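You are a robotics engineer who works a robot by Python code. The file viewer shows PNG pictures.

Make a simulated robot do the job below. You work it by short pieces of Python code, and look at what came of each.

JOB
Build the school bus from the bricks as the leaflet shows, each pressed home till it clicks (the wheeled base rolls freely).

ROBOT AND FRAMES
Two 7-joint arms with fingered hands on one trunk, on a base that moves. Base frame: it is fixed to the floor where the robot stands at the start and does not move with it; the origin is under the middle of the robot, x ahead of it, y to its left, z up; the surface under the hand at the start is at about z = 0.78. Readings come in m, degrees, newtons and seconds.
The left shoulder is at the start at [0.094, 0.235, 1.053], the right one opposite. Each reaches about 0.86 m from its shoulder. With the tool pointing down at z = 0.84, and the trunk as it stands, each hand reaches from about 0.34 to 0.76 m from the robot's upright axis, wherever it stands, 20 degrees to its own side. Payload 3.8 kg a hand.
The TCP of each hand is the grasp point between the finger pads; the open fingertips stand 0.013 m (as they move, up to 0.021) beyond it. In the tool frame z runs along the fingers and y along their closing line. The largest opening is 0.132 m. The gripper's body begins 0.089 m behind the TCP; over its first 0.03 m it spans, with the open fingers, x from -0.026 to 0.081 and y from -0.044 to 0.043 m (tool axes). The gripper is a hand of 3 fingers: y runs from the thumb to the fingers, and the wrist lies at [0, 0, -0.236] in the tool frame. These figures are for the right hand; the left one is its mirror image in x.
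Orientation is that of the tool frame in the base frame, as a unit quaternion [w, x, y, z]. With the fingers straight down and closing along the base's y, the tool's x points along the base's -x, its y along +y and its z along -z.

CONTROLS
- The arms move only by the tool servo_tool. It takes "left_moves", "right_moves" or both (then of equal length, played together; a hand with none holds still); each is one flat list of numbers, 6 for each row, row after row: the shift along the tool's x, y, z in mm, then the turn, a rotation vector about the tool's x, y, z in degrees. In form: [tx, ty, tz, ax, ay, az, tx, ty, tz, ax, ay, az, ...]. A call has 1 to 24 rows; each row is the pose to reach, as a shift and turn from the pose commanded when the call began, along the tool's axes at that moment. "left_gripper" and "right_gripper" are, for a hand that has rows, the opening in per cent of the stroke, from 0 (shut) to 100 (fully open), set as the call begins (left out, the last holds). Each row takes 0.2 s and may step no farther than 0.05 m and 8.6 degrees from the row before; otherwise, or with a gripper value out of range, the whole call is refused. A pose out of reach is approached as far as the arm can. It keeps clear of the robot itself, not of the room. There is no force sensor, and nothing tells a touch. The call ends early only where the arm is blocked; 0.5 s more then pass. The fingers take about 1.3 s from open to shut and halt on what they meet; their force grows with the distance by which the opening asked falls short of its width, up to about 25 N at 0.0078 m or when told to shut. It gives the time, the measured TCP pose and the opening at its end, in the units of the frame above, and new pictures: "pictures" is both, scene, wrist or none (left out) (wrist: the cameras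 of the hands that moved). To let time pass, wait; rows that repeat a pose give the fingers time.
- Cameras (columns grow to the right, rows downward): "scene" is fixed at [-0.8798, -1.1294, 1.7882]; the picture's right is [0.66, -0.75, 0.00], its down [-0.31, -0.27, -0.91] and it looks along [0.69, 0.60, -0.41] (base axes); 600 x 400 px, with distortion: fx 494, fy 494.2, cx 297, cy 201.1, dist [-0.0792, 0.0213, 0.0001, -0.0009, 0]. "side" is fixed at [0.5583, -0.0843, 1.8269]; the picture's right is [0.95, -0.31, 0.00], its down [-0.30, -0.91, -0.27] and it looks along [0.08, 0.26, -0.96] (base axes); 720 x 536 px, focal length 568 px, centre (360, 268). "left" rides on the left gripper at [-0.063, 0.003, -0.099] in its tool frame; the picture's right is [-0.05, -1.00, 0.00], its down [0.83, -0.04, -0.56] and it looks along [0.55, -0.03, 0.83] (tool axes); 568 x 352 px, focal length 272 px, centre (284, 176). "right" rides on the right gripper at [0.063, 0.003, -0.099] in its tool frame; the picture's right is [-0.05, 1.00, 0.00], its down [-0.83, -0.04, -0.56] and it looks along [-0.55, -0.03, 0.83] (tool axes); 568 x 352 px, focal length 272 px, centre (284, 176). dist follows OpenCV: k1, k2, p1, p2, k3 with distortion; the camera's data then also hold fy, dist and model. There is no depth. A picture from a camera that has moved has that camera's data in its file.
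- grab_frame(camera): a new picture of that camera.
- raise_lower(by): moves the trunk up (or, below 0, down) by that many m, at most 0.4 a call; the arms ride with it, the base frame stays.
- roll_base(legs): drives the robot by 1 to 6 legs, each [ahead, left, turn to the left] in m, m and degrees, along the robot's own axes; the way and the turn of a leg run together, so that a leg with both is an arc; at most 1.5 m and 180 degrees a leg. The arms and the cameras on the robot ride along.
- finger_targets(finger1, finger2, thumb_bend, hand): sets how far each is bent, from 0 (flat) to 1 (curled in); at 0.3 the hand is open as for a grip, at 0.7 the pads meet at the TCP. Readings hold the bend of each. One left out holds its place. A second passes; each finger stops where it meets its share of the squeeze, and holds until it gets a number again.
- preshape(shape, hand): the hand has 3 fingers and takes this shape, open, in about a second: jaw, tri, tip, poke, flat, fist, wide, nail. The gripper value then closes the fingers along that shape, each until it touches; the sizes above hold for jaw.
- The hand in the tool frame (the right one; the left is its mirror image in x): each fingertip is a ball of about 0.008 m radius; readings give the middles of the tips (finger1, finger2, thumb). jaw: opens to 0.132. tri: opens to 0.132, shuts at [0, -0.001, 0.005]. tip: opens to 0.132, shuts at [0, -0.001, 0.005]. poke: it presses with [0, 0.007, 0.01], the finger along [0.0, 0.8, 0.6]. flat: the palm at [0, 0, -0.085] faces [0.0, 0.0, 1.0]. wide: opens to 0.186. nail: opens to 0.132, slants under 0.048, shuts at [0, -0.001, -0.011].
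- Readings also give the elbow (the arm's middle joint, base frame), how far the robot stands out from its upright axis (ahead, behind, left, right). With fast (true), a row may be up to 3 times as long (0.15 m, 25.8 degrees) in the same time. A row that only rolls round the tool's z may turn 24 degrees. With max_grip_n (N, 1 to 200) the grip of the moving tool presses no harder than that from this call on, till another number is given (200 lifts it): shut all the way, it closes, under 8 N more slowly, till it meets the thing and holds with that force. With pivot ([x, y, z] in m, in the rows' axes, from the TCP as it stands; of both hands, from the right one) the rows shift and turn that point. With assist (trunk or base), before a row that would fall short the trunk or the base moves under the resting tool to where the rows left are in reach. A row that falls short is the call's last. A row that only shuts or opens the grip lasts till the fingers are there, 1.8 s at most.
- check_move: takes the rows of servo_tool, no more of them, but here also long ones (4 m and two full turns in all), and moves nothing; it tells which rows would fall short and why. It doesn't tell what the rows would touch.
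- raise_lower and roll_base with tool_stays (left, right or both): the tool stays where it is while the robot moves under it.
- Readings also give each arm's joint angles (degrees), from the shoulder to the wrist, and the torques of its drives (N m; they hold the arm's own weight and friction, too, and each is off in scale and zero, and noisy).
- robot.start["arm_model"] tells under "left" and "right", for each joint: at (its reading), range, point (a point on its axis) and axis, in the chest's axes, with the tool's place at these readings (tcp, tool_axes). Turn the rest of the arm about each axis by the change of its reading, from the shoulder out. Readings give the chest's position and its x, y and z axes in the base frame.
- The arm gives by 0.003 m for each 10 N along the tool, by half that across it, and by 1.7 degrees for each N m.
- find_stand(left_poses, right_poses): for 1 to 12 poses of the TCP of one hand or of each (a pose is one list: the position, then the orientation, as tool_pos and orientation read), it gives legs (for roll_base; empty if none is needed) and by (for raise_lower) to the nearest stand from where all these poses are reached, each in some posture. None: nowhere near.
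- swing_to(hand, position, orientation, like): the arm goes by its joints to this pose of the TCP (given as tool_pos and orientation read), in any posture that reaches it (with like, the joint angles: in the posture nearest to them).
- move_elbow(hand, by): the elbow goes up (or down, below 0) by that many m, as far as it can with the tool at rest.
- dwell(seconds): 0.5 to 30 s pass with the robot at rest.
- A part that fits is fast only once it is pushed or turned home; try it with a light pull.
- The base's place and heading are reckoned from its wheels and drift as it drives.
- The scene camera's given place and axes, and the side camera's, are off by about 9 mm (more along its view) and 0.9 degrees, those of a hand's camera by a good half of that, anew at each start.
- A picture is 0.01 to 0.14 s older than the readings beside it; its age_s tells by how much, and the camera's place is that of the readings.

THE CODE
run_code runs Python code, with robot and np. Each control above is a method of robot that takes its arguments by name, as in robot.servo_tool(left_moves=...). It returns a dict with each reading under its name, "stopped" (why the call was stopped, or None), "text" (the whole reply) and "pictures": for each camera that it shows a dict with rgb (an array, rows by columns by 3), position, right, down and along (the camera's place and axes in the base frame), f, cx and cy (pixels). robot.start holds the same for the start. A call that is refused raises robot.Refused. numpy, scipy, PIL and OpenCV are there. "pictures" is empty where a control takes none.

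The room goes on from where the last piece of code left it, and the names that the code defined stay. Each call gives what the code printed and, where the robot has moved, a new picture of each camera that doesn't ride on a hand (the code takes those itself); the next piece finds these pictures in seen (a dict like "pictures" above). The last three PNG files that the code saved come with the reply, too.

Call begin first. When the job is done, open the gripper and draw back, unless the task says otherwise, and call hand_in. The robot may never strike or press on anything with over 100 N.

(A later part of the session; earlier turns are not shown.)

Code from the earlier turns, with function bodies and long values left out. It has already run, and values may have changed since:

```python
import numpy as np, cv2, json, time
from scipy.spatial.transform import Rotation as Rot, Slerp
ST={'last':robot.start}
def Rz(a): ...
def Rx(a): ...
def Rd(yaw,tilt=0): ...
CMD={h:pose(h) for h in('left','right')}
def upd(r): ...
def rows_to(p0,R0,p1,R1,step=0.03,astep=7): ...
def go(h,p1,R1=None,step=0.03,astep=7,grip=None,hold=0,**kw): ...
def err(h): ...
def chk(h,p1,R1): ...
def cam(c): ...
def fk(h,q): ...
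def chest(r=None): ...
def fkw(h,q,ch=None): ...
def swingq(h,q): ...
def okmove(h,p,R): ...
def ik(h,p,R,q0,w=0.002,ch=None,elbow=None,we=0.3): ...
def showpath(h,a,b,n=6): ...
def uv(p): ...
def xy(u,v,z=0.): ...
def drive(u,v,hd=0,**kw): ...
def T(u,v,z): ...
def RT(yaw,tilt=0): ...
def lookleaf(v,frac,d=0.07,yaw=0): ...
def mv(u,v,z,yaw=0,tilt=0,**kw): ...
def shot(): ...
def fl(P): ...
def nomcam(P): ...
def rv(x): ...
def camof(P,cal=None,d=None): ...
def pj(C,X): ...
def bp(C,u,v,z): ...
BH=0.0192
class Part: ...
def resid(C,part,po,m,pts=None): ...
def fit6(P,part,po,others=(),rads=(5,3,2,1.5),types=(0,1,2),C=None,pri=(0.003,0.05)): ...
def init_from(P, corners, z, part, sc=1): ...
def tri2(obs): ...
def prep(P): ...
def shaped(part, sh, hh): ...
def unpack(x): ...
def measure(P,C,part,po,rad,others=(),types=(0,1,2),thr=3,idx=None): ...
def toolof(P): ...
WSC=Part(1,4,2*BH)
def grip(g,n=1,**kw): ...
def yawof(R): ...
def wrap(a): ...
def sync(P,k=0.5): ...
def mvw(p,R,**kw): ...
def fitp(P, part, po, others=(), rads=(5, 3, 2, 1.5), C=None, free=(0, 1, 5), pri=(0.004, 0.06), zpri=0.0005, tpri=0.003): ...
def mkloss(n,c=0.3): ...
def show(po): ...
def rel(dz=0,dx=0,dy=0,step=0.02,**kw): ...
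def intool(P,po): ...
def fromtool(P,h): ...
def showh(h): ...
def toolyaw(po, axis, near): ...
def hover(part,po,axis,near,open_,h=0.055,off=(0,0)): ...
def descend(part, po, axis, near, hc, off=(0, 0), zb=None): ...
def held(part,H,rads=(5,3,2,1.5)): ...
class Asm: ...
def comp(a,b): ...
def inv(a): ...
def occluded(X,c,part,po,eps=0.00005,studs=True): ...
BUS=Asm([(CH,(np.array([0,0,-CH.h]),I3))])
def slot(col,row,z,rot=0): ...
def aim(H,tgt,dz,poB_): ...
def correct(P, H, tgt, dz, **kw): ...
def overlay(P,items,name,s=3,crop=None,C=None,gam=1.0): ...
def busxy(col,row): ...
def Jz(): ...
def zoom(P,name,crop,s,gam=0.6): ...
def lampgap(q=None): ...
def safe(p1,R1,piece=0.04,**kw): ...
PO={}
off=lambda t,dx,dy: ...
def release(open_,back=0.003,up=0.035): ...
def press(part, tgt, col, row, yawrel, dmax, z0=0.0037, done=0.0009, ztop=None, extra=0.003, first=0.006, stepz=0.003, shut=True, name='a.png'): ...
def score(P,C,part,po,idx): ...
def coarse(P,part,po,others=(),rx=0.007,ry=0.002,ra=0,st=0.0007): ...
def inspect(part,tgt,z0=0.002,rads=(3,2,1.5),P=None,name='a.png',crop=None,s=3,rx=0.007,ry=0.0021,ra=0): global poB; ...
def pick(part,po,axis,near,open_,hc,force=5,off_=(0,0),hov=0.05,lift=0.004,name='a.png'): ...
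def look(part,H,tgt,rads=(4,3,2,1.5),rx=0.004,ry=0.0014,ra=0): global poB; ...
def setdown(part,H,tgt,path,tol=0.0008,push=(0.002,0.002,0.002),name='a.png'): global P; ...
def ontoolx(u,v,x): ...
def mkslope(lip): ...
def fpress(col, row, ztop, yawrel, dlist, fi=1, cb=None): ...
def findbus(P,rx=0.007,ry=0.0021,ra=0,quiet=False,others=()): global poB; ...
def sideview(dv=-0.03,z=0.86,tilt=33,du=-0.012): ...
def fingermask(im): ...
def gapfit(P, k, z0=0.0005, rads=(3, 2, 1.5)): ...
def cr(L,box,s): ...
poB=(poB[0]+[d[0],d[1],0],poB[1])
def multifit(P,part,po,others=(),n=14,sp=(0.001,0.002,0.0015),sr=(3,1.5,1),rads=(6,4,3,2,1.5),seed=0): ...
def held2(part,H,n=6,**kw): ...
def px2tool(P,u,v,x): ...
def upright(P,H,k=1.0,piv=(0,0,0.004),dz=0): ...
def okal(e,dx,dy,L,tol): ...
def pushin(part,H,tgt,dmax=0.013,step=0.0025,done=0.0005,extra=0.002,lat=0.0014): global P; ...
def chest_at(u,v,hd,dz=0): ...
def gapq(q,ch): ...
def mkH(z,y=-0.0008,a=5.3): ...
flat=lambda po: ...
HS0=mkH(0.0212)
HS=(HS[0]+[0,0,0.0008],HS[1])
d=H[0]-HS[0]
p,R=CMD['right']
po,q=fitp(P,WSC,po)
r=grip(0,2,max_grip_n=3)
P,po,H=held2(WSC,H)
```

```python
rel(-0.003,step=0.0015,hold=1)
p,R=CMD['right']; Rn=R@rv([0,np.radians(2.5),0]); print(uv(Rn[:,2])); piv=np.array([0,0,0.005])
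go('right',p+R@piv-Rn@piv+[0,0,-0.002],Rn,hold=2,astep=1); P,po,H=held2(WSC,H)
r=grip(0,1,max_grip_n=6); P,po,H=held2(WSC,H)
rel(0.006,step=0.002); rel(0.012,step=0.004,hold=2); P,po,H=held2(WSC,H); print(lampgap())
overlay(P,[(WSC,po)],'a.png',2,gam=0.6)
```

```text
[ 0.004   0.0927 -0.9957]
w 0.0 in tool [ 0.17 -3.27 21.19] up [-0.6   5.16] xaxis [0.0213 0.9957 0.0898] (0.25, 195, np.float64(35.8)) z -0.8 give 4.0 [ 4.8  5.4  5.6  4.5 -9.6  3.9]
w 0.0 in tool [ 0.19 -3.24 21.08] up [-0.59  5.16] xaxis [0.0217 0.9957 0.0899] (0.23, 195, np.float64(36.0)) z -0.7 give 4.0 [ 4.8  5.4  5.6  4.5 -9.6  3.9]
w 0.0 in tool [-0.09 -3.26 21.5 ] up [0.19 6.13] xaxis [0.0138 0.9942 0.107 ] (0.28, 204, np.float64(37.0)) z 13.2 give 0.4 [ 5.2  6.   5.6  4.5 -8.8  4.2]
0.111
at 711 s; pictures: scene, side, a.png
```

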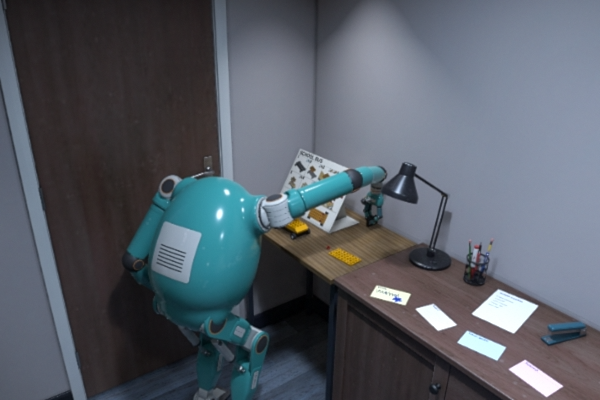

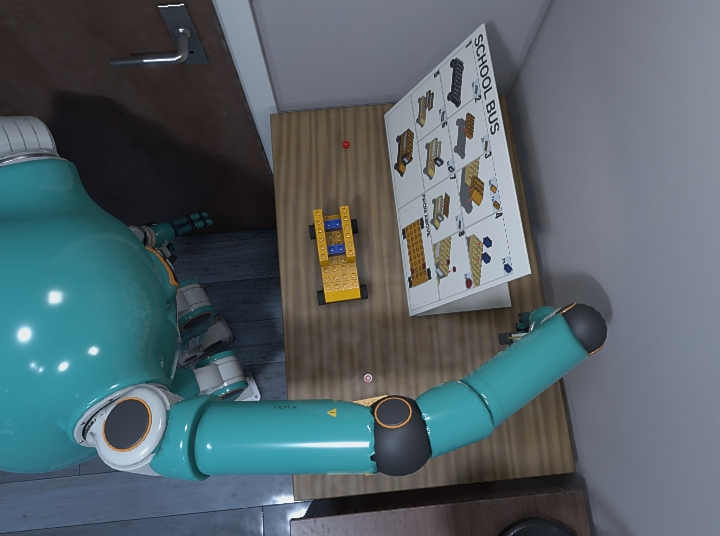

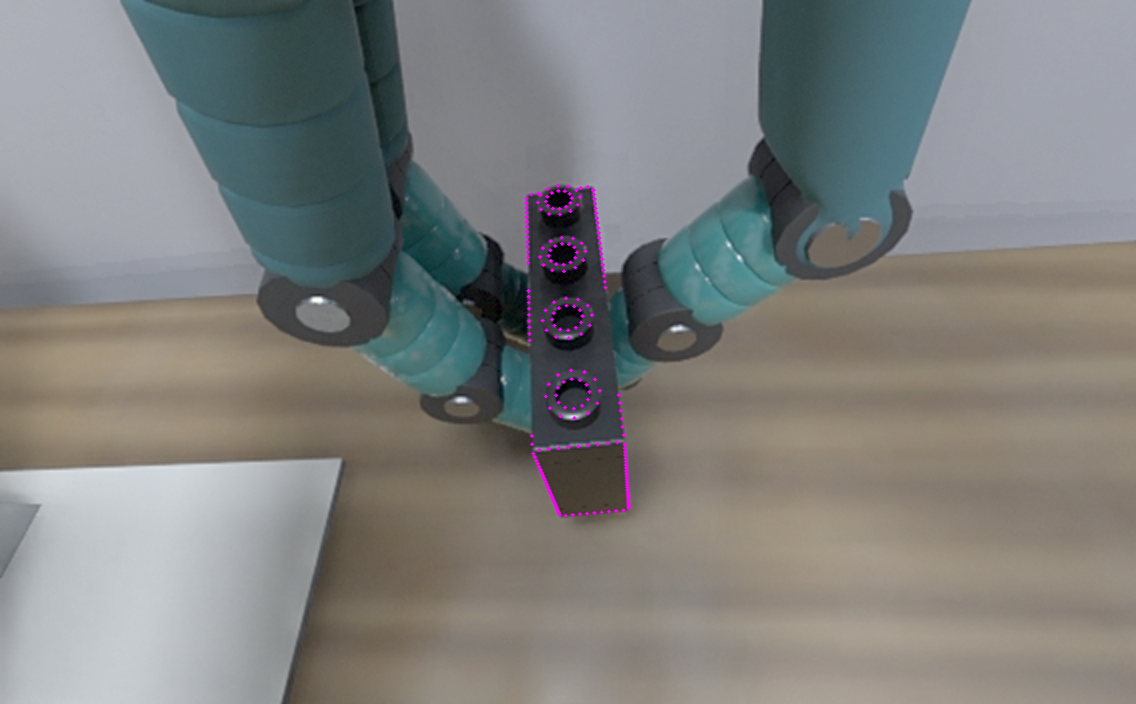

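```python
p,R=CMD['right']; safe(T(0.865,0.145,0.86),R); safe(T(0.81,0.135,0.89),R); r=upd(robot.move_elbow(hand='right',by=0.04)); safe(T(0.73,0.15,0.92),R,piece=0.025); safe(T(0.66,0.24,0.94),R,piece=0.03); safe(T(0.56,0.30,0.94),R)
r=drive(0.1135,0.234,27.5); print(uv(r['right_tool_pos']),r['right_joint angles'])
tgt=slot(7,1.5,BH,0); p,R2=aim(H,tgt,0.075,poB); print(uv(p),uv(R2[:,1]))
Rh=Rz(-90)@R2; r=mvw(p+[0,0,0.01],Rh,step=0.02,astep=6); print(r['right_joint angles']); print(chk('right',p,R2)); print(chk('right',p-[0,0,0.085],R2))
```

```text
at [0.8662 0.1444 0.8603] elbow [0.5934 0.0033 1.1482] gap 0.097 [132.3, 64.2, -122.7, 53.5, 131.4, -73.8, -65.1]
at [0.8092 0.1353 0.8878] elbow [ 0.5684 -0.0578  1.1769] gap 0.048 [139.7, 75.9, -120.4, 75.6, 122.4, -73.1, -53.0]
elbow up [ 0.5359 -0.0599  1.2405] 0.085
at [0.7293 0.1511 0.9204] elbow [ 0.5263 -0.0759  1.2456] gap 0.08 [164.3, 76.8, -144.0, 96.0, 128.1, -65.3, -44.2]
elbow up [ 0.527  -0.0505  1.2519] 0.101
at [0.6596 0.2413 0.9399] elbow [ 0.537  -0.0449  1.2493] gap 0.101 [160.2, 72.6, -126.8, 105.5, 123.8, -67.8, -23.4]
at [0.5611 0.2997 0.9399] elbow [ 0.5573 -0.0162  1.2325] gap 0.109 [150.2, 68.6, -104.3, 118.3, 116.9, -71.2, 2.0]
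base [0.1617, 0.1985, 15.0] [0.1141 0.2292 0.    ] [0.478, 0.28, 0.368, 0.472]
[0.5505 0.3378 0.9401] [150.2, 68.7, -104.3, 118.2, 117.0, -71.2, 1.9]
[0.5544 0.2935 0.9275] [ 0.0382 -0.9935  0.1069]
[139.8, 73.7, -93.3, 117.2, 118.9, -83.3, -85.4]
every row is in reach
right fingertips at the last pose, as now bent (base frame): [[0.615, 0.157, 0.923], [0.591, 0.161, 0.923], [0.606, 0.173, 0.922]]
every row is in reach
right fingertips at the last pose, as now bent (base frame): [[0.615, 0.157, 0.838], [0.591, 0.161, 0.838], [0.606, 0.173, 0.837]]
at 730 s; pictures: scene, side
```

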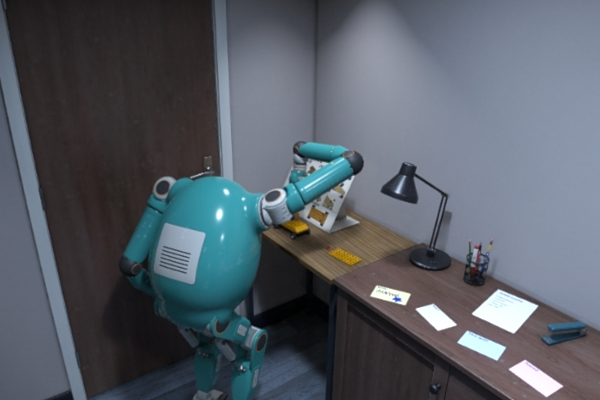

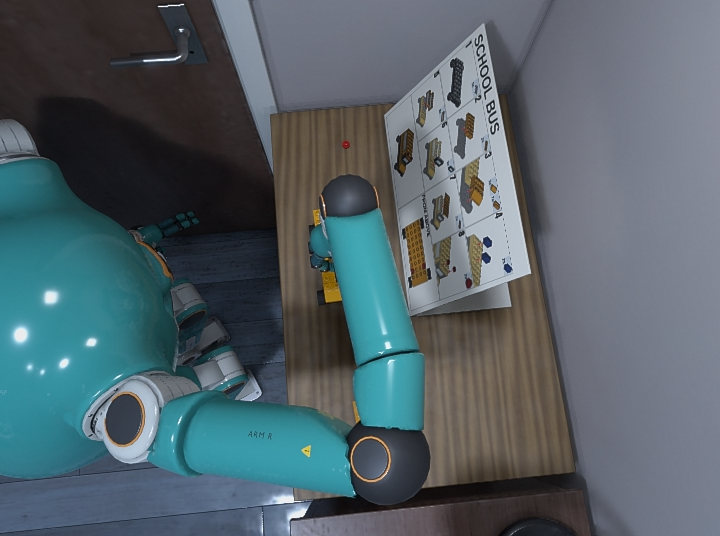

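```python
r=mvw(p,R2,step=0.02,astep=6,hold=1); print(r['right_joint angles'],lampgap())
r=rel(-0.02,hold=2); print(r['right_joint angles'],lampgap())
P,po,H=held2(WSC,H); sync(P,0.7); findbus(P,0.012,0.008,3,others=[(WSC,po)]); P,po,H,e=look(WSC,H,tgt)
overlay(P,[(WSC,po),(BUS,poB)],'a.png',3,gam=0.6)
```

```text
[133.9, 68.9, -85.3, 118.7, 111.8, -91.3, -167.3] 0.123
[131.8, 68.6, -86.0, 119.8, 109.5, -89.6, -166.5] 0.122
w 0.0 in tool [ 0.33 -3.1  21.87] up [-1.41  5.99] xaxis [0.0148 0.9944 0.1042] (0.25, 161, np.float64(34.7)) z 106.2 give 0.4 [ 5.   4.1  5.6  4.5 -8.8  4.2]
bus uvz [553.8 331.  811.7] yaw -87.51 tilt [-0.05  0.01] (0.27, 1828)
err mm [-3.12 -1.81 54.87] rot [ 1.47 -0.11  0.58] (0.25, 155) (0.26, 1822) | bus uvz [553.8 331.  811.7] yaw -87.52 tilt [-0.04  0.  ] | hand [ 0.3 -3.1 21.9] dz 0.1
at 735 s; pictures: scene, side, a.png
```

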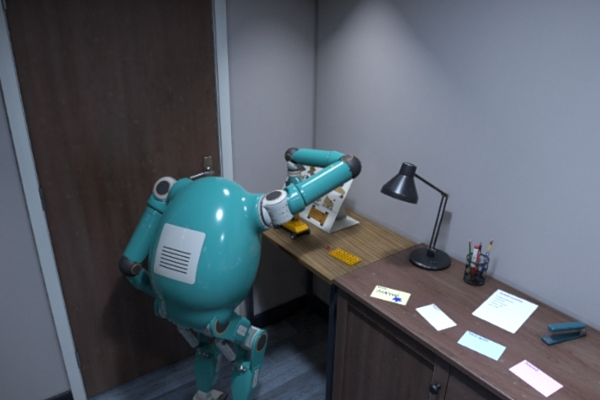

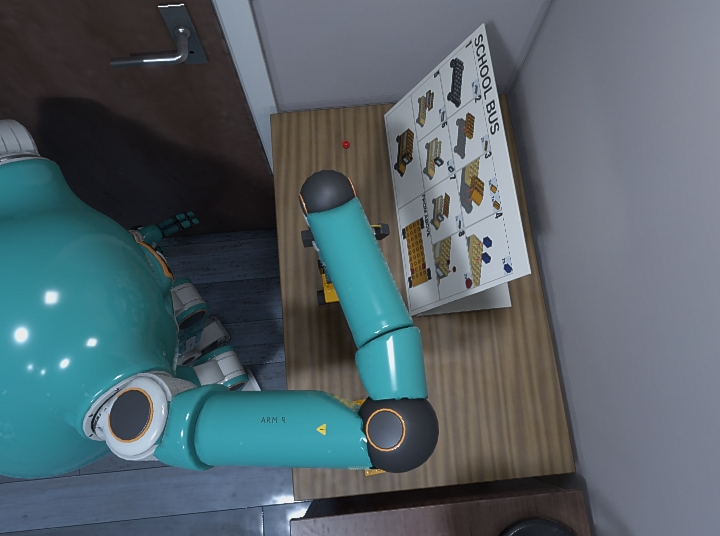

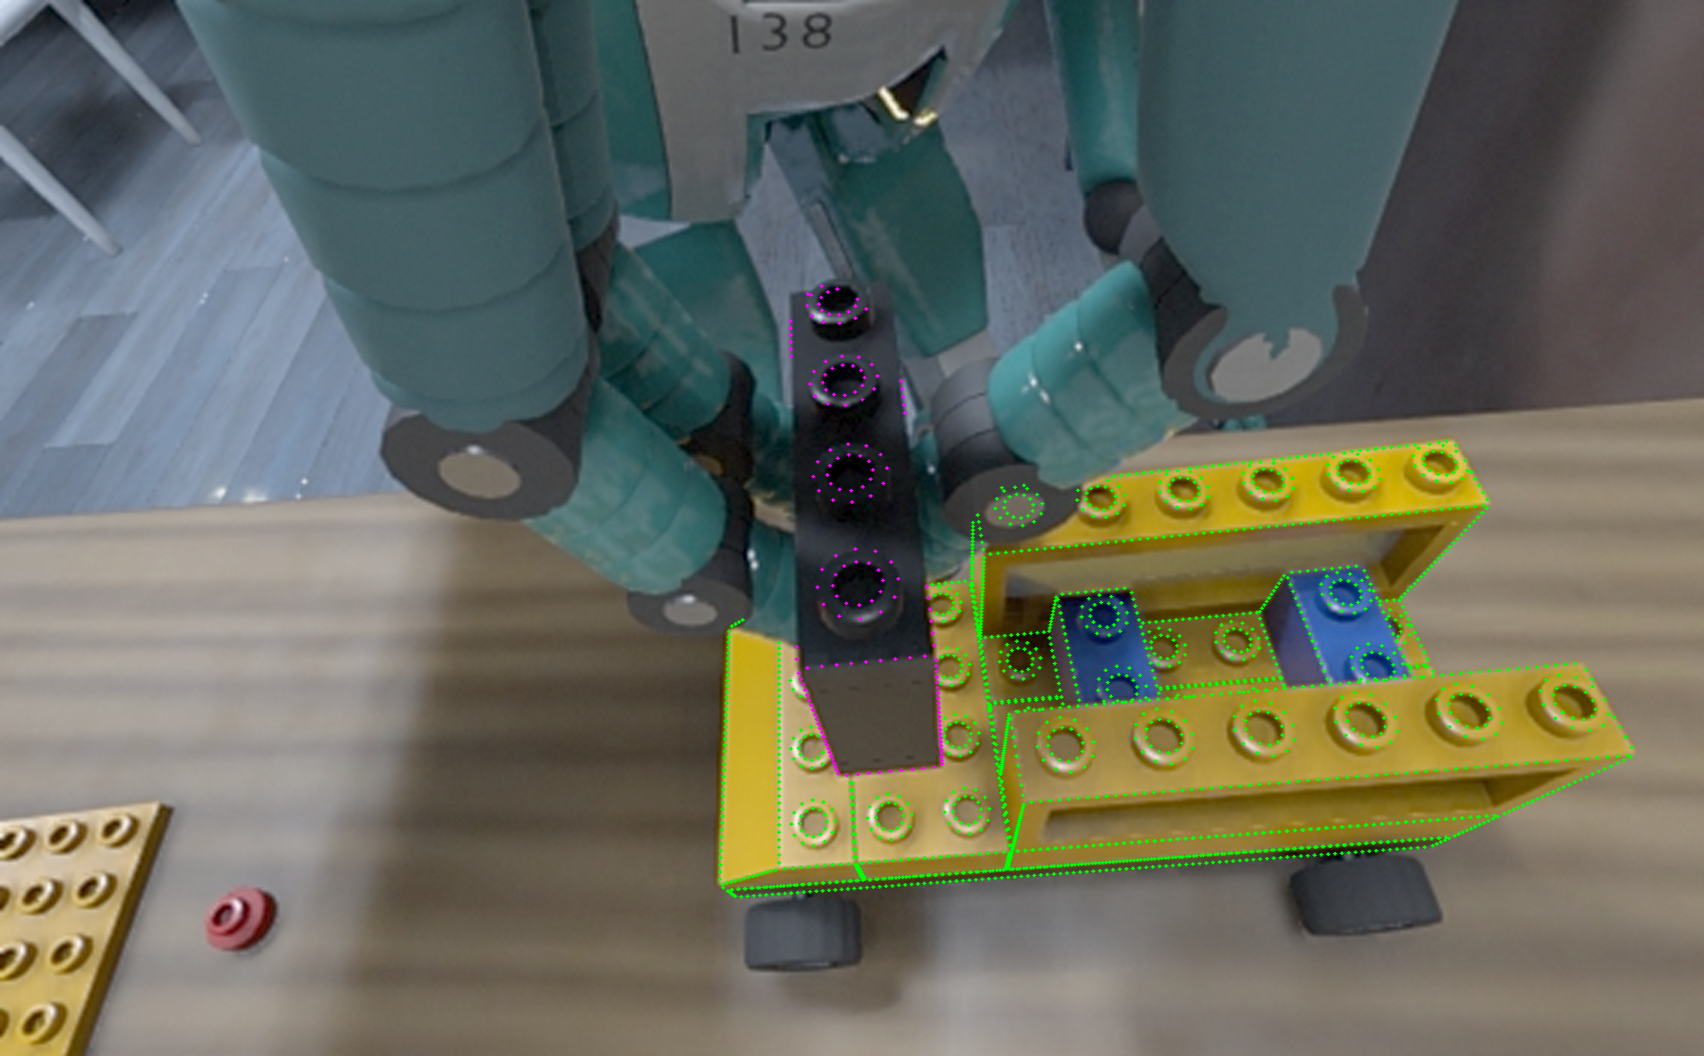

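```python
for dz in (0.03,0.015,0.008):
    correct(P,H,tgt,dz); P,po,H,e=look(WSC,H,tgt)
def okal2(e,dx,dy,Lx,Ly,tol):
    w=abs(Rot.from_matrix(e[1]).as_rotvec()[2])
    return np.hypot(abs(e[0][0]-dx)+w*Ly,abs(e[0][1]-dy)+w*Lx)<tol
for k in range(5):
    correct(P,H,tgt,0.0056); P,po,H,e=look(WSC,H,tgt)
    if okal2(e,0,0,0,0.024,0.0007): break
if okal2(e,0,0,0,0.024,0.0009):
    for d in (0.002,0.0015):
        rel(-d,hold=1); P,po,H,e=look(WSC,H,tgt)
print(ST['last']['right_joint angles'])
overlay(P,[(WSC,po),(BUS,poB)],'a.png',3,gam=0.6)
```

```text
err mm [-1.16  1.25 29.82] rot [ 0.33 -0.05  0.19] (0.27, 170) (0.28, 1498) | bus uvz [553.4 330.6 811.9] yaw -87.37 tilt [-0.06 -0.01] | hand [ 0.4 -3.  21.6] dz -0.1
err mm [-0.27  0.16 15.09] rot [-0.43 -0.08 -0.35] (0.29, 171) (0.28, 1382) | bus uvz [553.2 330.6 812. ] yaw -87.40 tilt [-0.03  0.02] | hand [ 0.5 -3.1 21.5] dz 0.0
err mm [ 0.37 -0.42  7.71] rot [-0.08  0.19  0.29] (0.28, 176) (0.27, 1329) | bus uvz [553.  330.8 811.7] yaw -87.49 tilt [-0.    0.02] | hand [ 0.6 -2.9 21.4] dz -0.7
err mm [0.75 0.17 4.99] rot [ 0.62 -0.17 -0.31] (0.28, 178) (0.26, 1301) | bus uvz [552.5 331.3 811.8] yaw -87.42 tilt [0.   0.05] | hand [ 0.6 -3.  21.4] dz -1.2
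err mm [-0.37 -0.26  5.67] rot [-0.4  -0.27  0.3 ] (0.25, 174) (0.28, 1298) | bus uvz [552.7 331.8 811.5] yaw -87.51 tilt [0.01 0.02] | hand [ 0.6 -2.9 21.4] dz -1.4
err mm [-0.14  1.08  3.89] rot [ 0.59 -0.66  0.34] (0.33, 175) (0.28, 1258) | bus uvz [553.1 331.9 812.3] yaw -87.44 tilt [0.01 0.02] | hand [ 1.7 -2.6 21.1] dz -0.7
err mm [0.24 0.78 3.01] rot [ 0.84 -0.35  0.35] (0.27, 171) (0.28, 1252) | bus uvz [553.2 331.4 812.2] yaw -87.35 tilt [-0.03  0.01] | hand [ 1.8 -2.7 21. ] dz -0.2
[126.3, 68.0, -89.1, 120.6, 104.6, -84.3, -166.5]
at 740 s; pictures: scene, side, a.png
```

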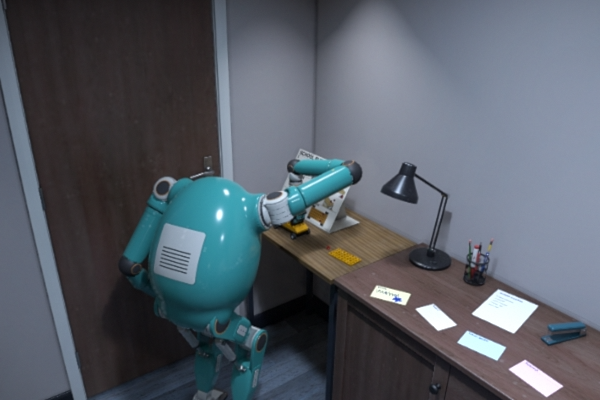

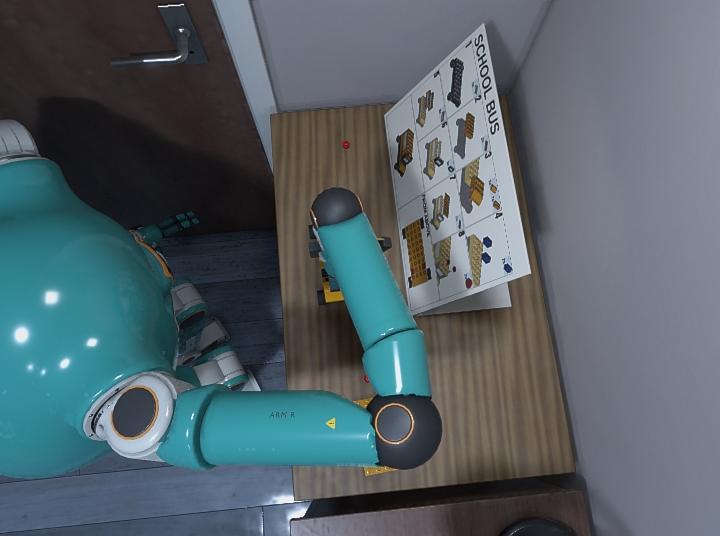

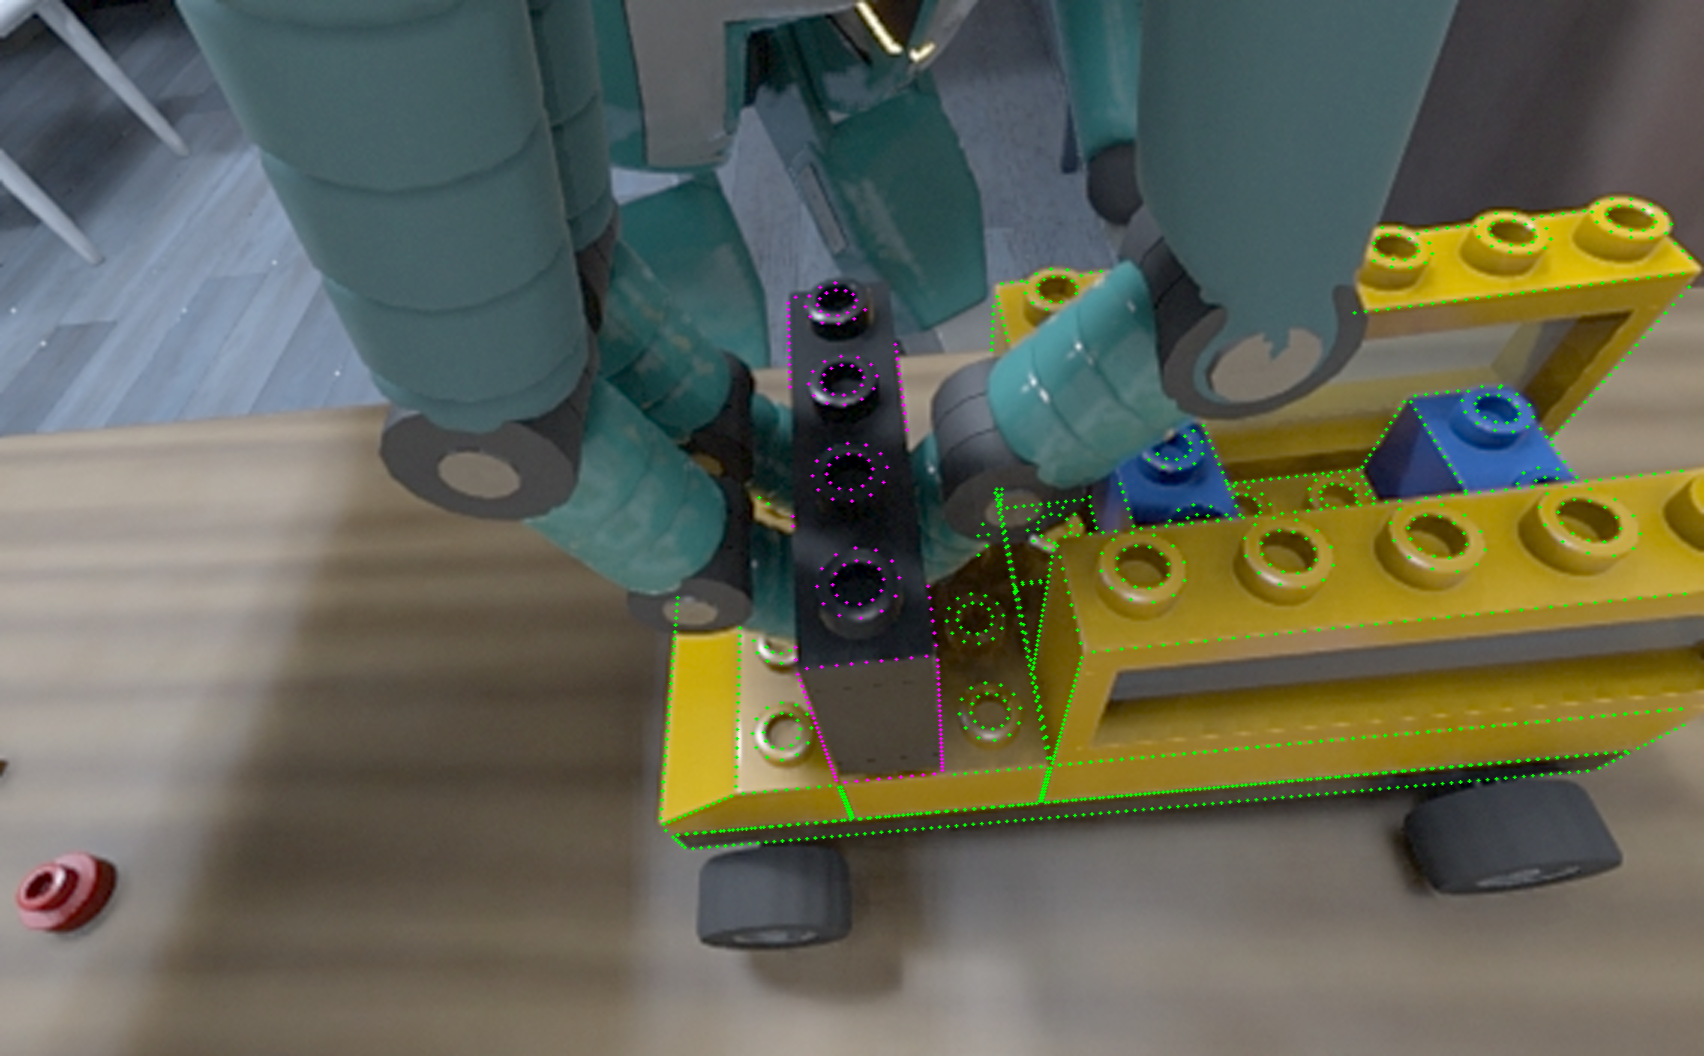

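```python
rel(-0.0015,hold=1); grip(0,1,max_grip_n=10); P,po,H,e=look(WSC,H,tgt)
P,po,H,e,d=pushin(WSC,H,tgt,0.010,step=0.002,done=0.0001,lat=0.0018)
zoom(P,'b.png',(200,150,420,310),6,0.6)
```

```text
err mm [0.16 0.73 2.67] rot [1.09 0.08 0.38] (0.39, 176) (0.27, 1247) | bus uvz [553.1 331.4 812.2] yaw -87.35 tilt [-0.03  0.02] | hand [ 1.8 -2.6 20.8] dz 0.7
err mm [-0.04 -0.71  1.83] rot [-0.84  0.38  0.21] (0.28, 175) (0.27, 1257) | bus uvz [553.4 332.7 812.1] yaw -87.41 tilt [-0.04  0.03] | hand [ 0.3 -2.9 21. ] dz 2.0
err mm [-0.04 -0.22  1.14] rot [-0.67  0.4   0.27] (0.27, 179) (0.27, 1254) | bus uvz [552.3 333.2 812.4] yaw -87.49 tilt [0.03 0.05] | hand [ 0.8 -2.9 20.8] dz 3.4
err mm [-0.04 -0.79 -0.69] rot [-0.52  0.22  0.14] (0.27, 167) (0.28, 1235) | bus uvz [553.1 332.8 812.2] yaw -87.48 tilt [0.02 0.07] | hand [ 0.3 -2.9 21. ] dz 3.6
err mm [ 0.05 -0.86 -0.92] rot [-0.26  0.05  0.24] (0.26, 166) (0.29, 1238) | bus uvz [552.6 333.1 812.3] yaw -87.48 tilt [0.03 0.06] | hand [ 0.2 -2.9 21. ] dz 5.4
at 745 s; pictures: scene, side, a.png, b.png
```

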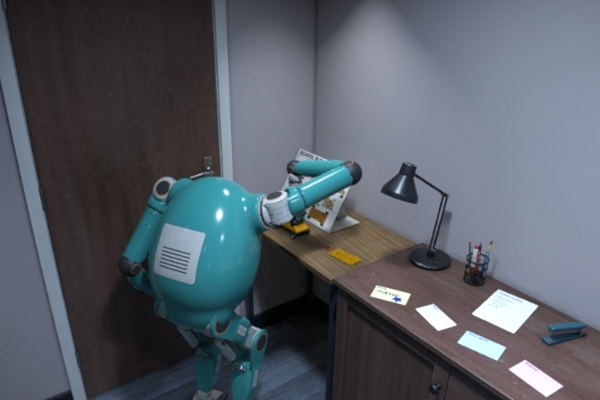

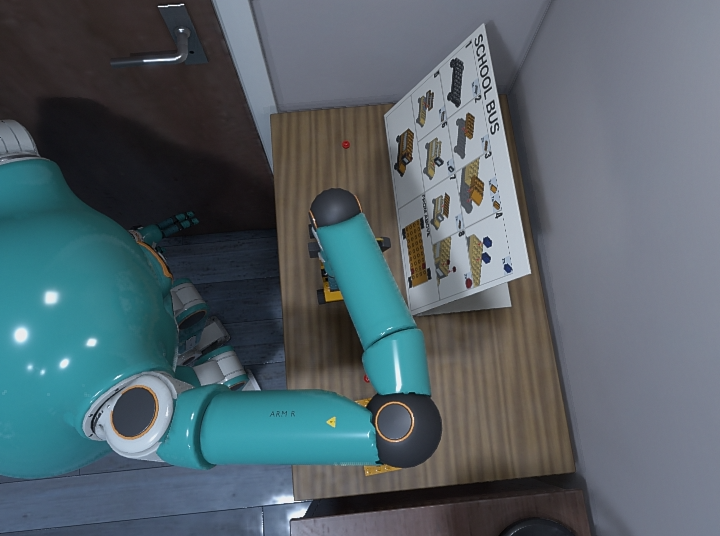

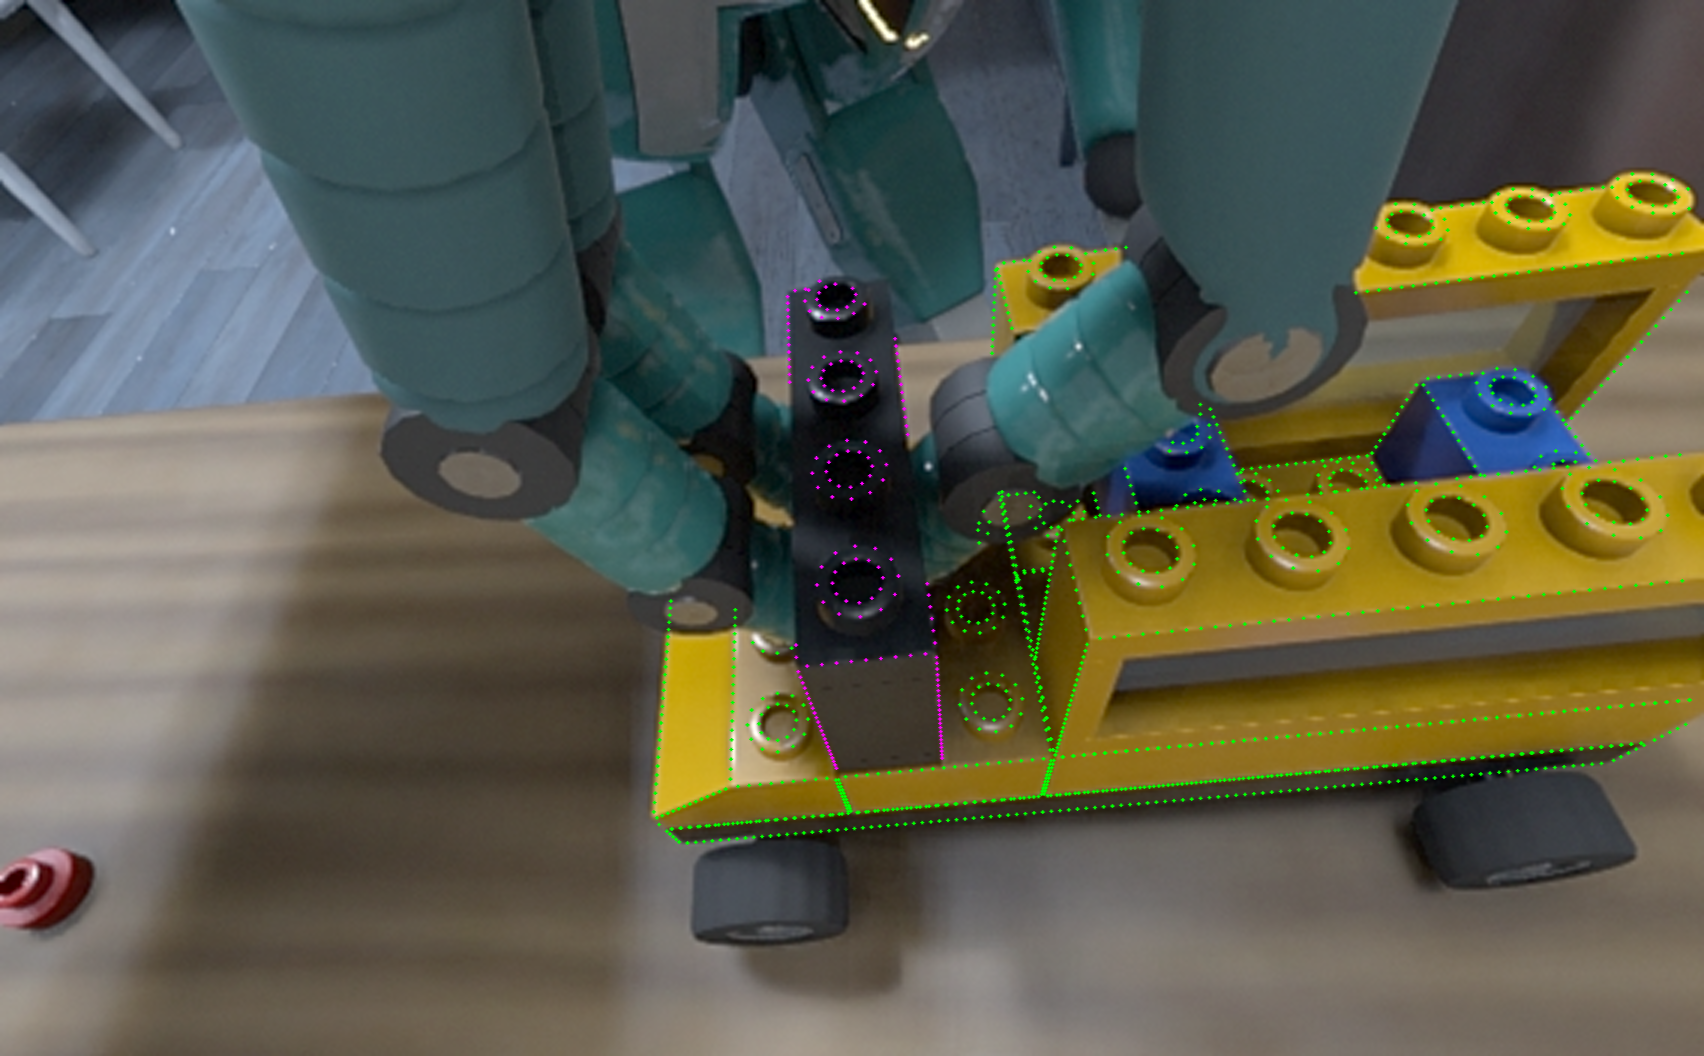

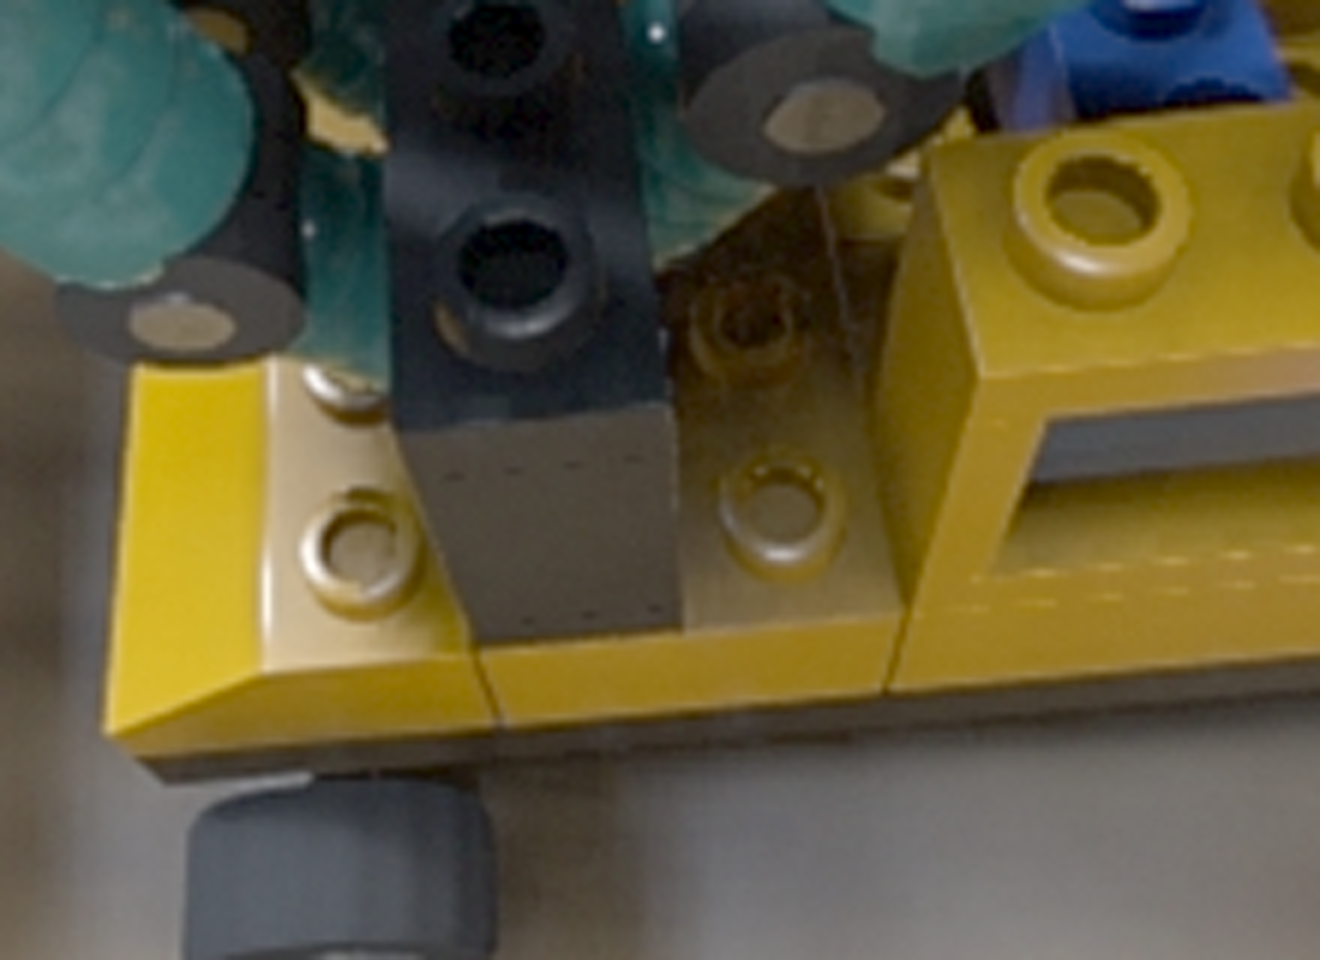

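```python
rel(-0.004,step=0.002,hold=2); P,po,H,e=look(WSC,H,tgt); d=toolof(P)[0][2]-CMD['right'][0][2]
rel(d-0.0003,step=0.003,hold=1); r=grip(9,2,max_grip_n=4); rel(0.003); r=grip(19,2); print(r['right_width'],r['right_fingertips'])
rel(0.045,step=0.008,hold=2); P,po,e=inspect(WSC,tgt,0.0,name=None)
BUS.add(WSC,tgt); rel(0.025)
p,R=CMD['right']; go('right',p,RT(90),astep=8); b=uv(poB[0]); mv(b[0]-0.02,b[1]-0.02,0.94,0,0,grip=100,astep=8)
mv(b[0]-0.06,b[1]-0.02,0.92,0,15); mv(b[0]-0.06,b[1]-0.02,0.85,0,33,hold=2); P=shot(); findbus(P); gapfit(P,9); gapfit(P,8)
zoom(P,'a.png',(150,60,420,290),6,0.6); overlay(P,[(BUS,poB)],'b.png',6,(150,60,420,290),gam=0.6)
```

```text
err mm [ 0.11 -1.06 -1.21] rot [-0.25 -0.01  0.25] (0.24, 166) (0.27, 1245) | bus uvz [552.6 333.3 811.7] yaw -87.41 tilt [-0.02  0.05] | hand [ 0.  -2.9 20.9] dz 8.4
0.0245 [[0.0121, 0.0198, 0.0049], [-0.0115, 0.0208, 0.005], [-0.0008, -0.0216, 0.0041]]
seat mm [-0.01 -1.52 -1.97] rot [-0.81  0.12  0.08] (0.21, 216) (0.27, 1624) | bus uvz [552.8 331.9 812.2] yaw -87.51 tilt [-0.01  0.02] dz -1.0
bus uvz [552.1 332.8 812. ] yaw -87.56 tilt [0.02 0.06] (0.34, 1319)
item 9 gap -0.22 mm tilt [-0.26  0.71] 0.46 204
item 8 gap 0.35 mm tilt [ 1.25 -0.05] 0.28 197
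at 761 s; pictures: scene, side, a.png, b.png
```

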